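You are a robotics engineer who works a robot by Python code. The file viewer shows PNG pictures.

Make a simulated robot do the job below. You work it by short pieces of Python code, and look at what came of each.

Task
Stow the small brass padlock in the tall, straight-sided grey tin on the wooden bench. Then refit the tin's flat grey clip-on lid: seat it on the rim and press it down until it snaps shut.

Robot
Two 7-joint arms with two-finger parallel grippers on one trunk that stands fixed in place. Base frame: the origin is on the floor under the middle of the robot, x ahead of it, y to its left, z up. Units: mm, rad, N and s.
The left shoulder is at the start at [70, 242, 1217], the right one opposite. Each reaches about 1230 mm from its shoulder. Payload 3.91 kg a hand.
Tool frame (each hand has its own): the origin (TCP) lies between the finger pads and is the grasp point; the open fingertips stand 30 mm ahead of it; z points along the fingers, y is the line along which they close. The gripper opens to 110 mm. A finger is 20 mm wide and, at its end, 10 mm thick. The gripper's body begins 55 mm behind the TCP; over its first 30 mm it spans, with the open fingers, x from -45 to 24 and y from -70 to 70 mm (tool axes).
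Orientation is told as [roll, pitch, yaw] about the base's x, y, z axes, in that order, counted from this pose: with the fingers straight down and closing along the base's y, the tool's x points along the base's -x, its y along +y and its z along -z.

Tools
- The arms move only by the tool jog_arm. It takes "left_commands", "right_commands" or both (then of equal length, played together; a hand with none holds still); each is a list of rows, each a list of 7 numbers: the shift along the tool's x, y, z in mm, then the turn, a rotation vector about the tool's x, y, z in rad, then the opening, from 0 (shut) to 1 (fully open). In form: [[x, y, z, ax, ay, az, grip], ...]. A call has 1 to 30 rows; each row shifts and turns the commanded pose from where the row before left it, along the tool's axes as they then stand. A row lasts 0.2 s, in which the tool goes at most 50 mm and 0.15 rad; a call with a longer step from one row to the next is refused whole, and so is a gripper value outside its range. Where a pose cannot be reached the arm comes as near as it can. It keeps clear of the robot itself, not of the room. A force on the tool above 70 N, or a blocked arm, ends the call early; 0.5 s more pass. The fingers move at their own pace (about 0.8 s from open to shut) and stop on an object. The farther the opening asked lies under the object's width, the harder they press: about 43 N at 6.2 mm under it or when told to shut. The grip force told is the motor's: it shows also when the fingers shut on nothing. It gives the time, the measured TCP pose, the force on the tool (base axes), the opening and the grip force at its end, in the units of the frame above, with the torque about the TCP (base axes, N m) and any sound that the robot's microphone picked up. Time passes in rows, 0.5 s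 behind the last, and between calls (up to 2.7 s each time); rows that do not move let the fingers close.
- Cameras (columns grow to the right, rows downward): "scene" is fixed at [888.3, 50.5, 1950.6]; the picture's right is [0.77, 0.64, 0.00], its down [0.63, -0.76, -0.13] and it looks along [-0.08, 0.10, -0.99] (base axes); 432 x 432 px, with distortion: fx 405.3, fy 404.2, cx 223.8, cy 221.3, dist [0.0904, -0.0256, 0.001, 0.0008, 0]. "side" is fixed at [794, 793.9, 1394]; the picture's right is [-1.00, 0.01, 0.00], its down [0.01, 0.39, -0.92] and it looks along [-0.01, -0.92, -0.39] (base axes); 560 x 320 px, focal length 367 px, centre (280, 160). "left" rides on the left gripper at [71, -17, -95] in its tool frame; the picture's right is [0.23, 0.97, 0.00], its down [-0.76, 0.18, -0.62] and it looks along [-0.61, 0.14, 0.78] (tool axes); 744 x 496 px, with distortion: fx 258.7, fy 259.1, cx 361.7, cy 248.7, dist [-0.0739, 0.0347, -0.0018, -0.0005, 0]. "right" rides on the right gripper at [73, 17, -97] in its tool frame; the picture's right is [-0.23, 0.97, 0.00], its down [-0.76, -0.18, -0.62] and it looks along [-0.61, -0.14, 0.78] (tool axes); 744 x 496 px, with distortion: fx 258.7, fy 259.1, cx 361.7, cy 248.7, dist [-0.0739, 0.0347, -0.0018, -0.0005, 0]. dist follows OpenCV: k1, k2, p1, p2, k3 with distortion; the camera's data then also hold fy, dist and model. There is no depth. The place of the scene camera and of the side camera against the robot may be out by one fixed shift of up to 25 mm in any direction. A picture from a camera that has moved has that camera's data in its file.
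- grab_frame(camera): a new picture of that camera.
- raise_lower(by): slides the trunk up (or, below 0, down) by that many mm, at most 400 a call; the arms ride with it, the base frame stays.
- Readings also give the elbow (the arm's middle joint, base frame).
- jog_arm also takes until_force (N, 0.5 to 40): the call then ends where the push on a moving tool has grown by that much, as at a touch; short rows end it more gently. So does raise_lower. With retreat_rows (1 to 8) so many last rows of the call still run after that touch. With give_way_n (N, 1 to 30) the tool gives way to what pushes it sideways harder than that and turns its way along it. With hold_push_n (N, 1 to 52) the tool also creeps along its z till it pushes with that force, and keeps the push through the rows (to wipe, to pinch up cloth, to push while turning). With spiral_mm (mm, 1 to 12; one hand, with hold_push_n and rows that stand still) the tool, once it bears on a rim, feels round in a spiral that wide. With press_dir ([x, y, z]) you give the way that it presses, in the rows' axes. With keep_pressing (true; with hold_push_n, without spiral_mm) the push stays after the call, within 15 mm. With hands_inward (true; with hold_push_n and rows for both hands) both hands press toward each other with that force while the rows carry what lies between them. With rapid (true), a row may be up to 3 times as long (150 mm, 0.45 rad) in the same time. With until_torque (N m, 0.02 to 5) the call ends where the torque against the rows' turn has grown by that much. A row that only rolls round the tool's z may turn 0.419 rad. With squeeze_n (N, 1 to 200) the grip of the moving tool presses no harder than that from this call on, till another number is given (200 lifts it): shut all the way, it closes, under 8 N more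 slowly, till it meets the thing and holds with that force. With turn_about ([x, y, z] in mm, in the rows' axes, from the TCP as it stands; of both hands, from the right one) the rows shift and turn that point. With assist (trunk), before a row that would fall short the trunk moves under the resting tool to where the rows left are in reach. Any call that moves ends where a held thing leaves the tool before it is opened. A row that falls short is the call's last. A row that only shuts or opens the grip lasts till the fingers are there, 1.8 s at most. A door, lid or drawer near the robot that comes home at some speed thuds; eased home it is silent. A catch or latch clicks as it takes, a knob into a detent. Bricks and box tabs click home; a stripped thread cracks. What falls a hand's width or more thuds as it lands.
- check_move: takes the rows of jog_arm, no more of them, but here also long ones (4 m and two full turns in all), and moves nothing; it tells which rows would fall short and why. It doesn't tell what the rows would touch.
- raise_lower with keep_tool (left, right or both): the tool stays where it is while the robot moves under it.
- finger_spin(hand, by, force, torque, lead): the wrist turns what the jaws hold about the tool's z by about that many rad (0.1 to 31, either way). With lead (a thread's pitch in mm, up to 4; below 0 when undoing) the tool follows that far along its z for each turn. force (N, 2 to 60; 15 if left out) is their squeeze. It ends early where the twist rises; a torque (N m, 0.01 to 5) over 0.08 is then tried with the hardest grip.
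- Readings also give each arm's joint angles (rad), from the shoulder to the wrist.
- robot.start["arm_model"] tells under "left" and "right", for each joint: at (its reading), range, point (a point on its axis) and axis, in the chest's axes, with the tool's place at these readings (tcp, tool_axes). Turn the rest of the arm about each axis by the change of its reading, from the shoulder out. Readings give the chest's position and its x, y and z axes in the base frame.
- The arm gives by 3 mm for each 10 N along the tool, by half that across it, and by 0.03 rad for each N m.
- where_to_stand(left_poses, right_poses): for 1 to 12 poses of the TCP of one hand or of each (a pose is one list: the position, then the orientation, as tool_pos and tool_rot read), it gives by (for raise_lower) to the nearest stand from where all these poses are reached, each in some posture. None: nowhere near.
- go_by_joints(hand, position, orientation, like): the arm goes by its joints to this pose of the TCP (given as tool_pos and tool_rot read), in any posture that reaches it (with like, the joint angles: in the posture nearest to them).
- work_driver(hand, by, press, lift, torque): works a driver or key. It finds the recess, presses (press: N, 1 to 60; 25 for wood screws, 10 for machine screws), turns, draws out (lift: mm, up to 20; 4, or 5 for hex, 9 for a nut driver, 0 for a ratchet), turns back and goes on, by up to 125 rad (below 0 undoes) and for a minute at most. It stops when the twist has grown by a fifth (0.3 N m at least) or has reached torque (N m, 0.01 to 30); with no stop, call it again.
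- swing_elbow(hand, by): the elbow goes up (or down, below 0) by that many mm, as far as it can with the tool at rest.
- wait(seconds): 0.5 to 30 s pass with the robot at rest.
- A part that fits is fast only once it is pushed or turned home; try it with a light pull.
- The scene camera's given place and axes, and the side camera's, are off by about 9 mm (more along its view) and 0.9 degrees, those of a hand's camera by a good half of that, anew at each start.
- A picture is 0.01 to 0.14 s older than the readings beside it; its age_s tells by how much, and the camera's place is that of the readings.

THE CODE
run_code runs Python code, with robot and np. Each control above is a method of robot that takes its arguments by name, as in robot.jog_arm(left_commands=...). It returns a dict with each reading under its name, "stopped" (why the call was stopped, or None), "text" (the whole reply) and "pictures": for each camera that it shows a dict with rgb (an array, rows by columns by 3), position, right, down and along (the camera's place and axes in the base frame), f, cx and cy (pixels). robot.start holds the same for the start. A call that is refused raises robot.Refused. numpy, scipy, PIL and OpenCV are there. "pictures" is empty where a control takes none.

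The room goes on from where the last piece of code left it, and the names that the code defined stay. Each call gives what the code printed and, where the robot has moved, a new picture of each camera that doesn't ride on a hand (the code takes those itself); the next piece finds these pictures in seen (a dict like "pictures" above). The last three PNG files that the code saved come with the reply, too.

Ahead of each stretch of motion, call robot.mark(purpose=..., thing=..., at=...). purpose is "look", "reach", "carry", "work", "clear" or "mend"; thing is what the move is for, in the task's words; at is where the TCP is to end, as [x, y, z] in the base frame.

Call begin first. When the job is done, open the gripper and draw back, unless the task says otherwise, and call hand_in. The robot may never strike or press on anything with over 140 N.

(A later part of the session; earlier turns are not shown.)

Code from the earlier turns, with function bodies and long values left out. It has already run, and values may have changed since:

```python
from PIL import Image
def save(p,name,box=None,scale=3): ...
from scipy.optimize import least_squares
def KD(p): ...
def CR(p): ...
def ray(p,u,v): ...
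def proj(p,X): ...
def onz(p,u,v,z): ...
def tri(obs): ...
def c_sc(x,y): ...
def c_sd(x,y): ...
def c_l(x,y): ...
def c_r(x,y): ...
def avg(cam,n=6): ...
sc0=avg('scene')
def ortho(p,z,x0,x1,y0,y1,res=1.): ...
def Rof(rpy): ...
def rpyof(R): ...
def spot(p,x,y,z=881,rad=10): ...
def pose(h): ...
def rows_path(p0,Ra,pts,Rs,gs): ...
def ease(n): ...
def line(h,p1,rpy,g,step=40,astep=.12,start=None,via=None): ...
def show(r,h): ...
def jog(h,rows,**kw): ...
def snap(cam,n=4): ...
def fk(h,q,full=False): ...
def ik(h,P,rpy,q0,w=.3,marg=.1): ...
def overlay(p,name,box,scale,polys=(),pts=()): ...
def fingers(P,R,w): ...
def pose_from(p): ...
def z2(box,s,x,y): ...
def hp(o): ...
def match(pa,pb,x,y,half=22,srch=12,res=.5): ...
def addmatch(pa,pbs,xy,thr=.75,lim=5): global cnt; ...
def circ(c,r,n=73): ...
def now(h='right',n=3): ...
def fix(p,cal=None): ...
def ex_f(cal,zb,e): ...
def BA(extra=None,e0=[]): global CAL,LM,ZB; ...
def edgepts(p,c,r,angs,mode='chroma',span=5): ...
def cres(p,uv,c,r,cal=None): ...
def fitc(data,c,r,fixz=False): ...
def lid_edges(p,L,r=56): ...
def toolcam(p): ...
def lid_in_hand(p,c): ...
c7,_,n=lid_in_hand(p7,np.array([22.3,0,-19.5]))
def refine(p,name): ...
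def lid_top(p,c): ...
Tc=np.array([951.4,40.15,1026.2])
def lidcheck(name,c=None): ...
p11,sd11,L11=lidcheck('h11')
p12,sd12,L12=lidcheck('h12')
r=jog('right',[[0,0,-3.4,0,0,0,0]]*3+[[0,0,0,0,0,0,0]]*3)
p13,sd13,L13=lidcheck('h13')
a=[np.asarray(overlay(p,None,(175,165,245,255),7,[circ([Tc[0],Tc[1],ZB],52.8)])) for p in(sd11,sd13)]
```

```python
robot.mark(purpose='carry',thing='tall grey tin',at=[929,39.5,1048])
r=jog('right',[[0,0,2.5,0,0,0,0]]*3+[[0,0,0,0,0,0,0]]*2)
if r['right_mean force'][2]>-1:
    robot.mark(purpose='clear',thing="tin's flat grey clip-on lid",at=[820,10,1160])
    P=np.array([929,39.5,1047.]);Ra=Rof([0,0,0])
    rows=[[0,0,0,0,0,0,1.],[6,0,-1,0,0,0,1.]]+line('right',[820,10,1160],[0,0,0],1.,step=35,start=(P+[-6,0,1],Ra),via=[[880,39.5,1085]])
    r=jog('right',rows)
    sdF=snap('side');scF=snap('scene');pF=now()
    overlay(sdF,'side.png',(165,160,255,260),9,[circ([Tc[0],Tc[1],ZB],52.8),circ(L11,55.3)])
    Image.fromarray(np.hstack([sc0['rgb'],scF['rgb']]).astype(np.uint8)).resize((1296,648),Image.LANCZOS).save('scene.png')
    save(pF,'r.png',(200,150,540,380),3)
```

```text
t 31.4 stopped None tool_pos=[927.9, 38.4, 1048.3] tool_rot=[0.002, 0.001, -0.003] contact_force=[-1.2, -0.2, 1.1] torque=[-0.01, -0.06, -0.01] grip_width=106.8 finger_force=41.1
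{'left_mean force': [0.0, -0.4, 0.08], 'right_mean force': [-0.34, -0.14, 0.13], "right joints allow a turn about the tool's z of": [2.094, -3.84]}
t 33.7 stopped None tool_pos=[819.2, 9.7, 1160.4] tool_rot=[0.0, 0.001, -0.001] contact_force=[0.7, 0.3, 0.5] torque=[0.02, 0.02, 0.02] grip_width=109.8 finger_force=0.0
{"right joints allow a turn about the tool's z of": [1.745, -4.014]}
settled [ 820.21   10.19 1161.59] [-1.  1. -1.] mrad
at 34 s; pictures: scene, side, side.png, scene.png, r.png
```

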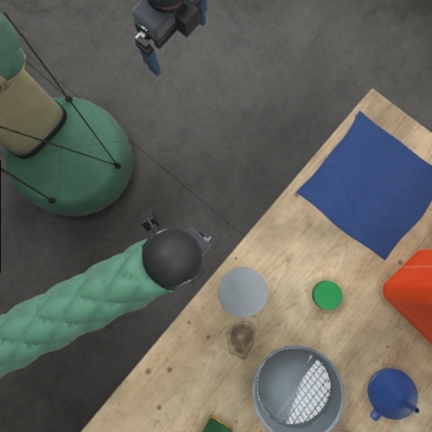

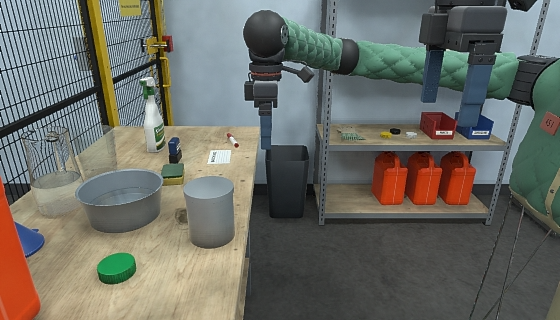

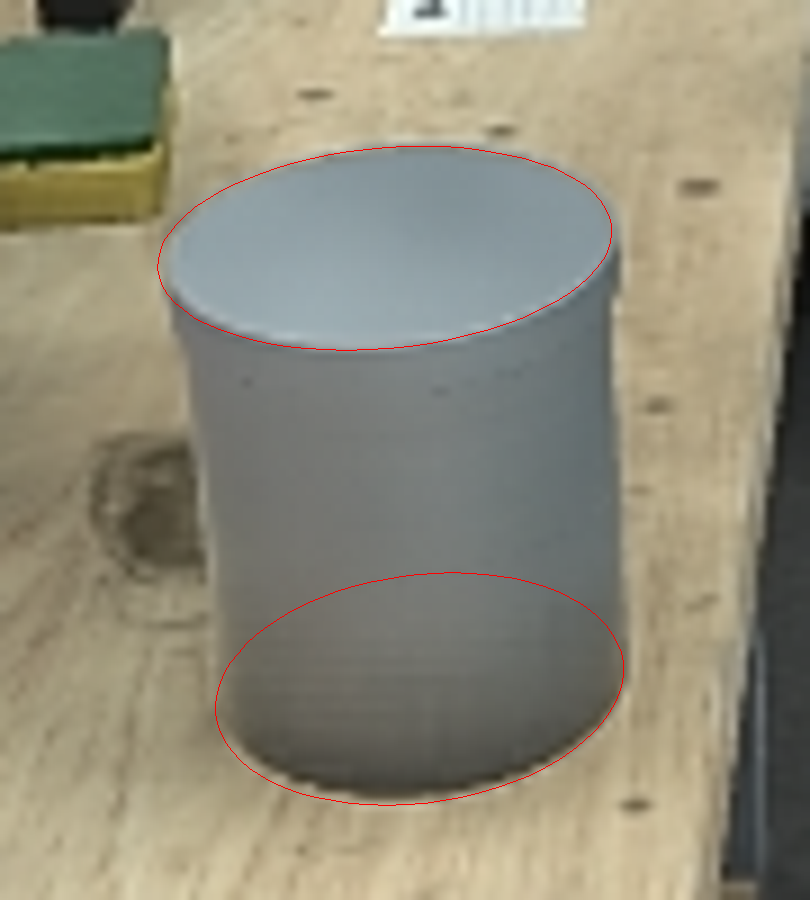

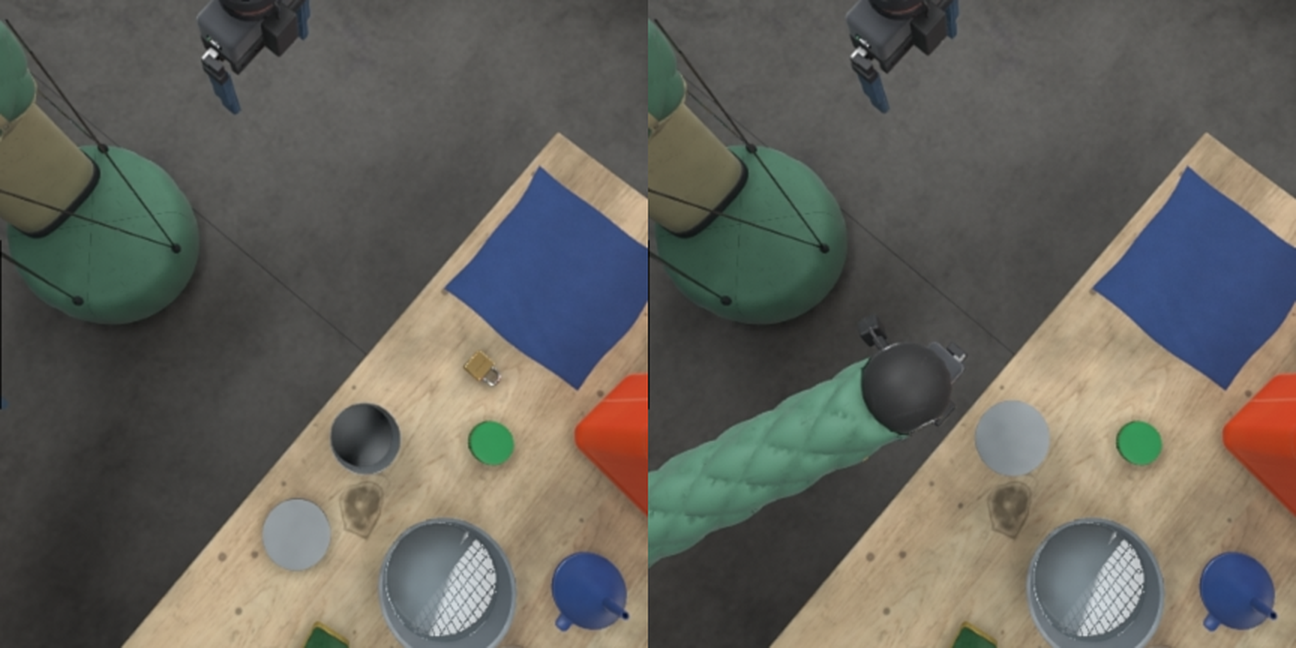

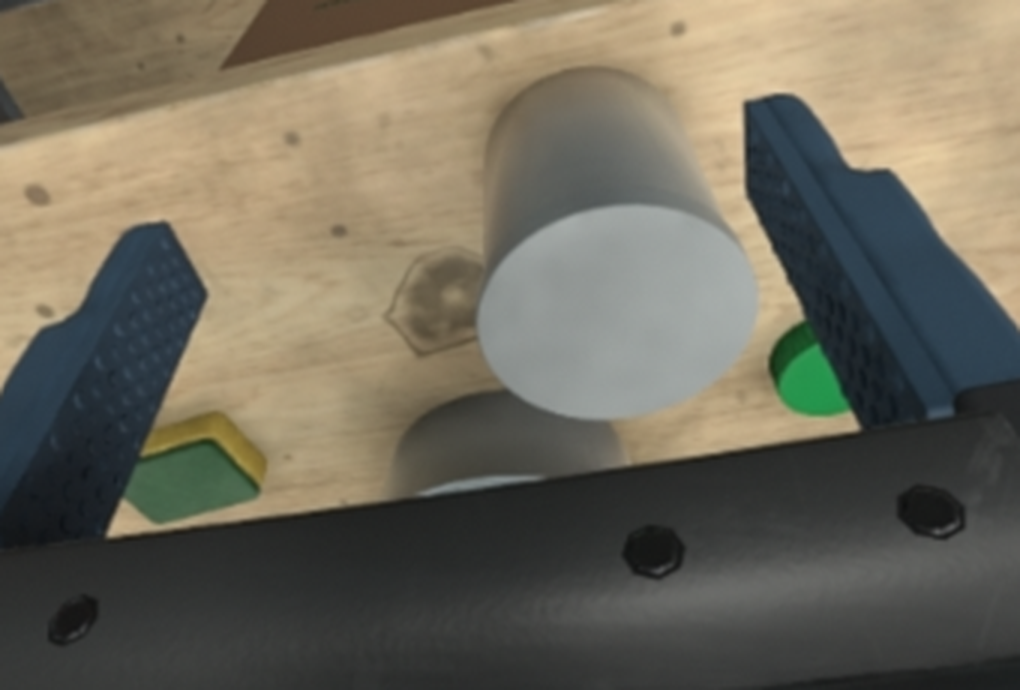

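Request:
hand_in()

```text
Handed in.
```

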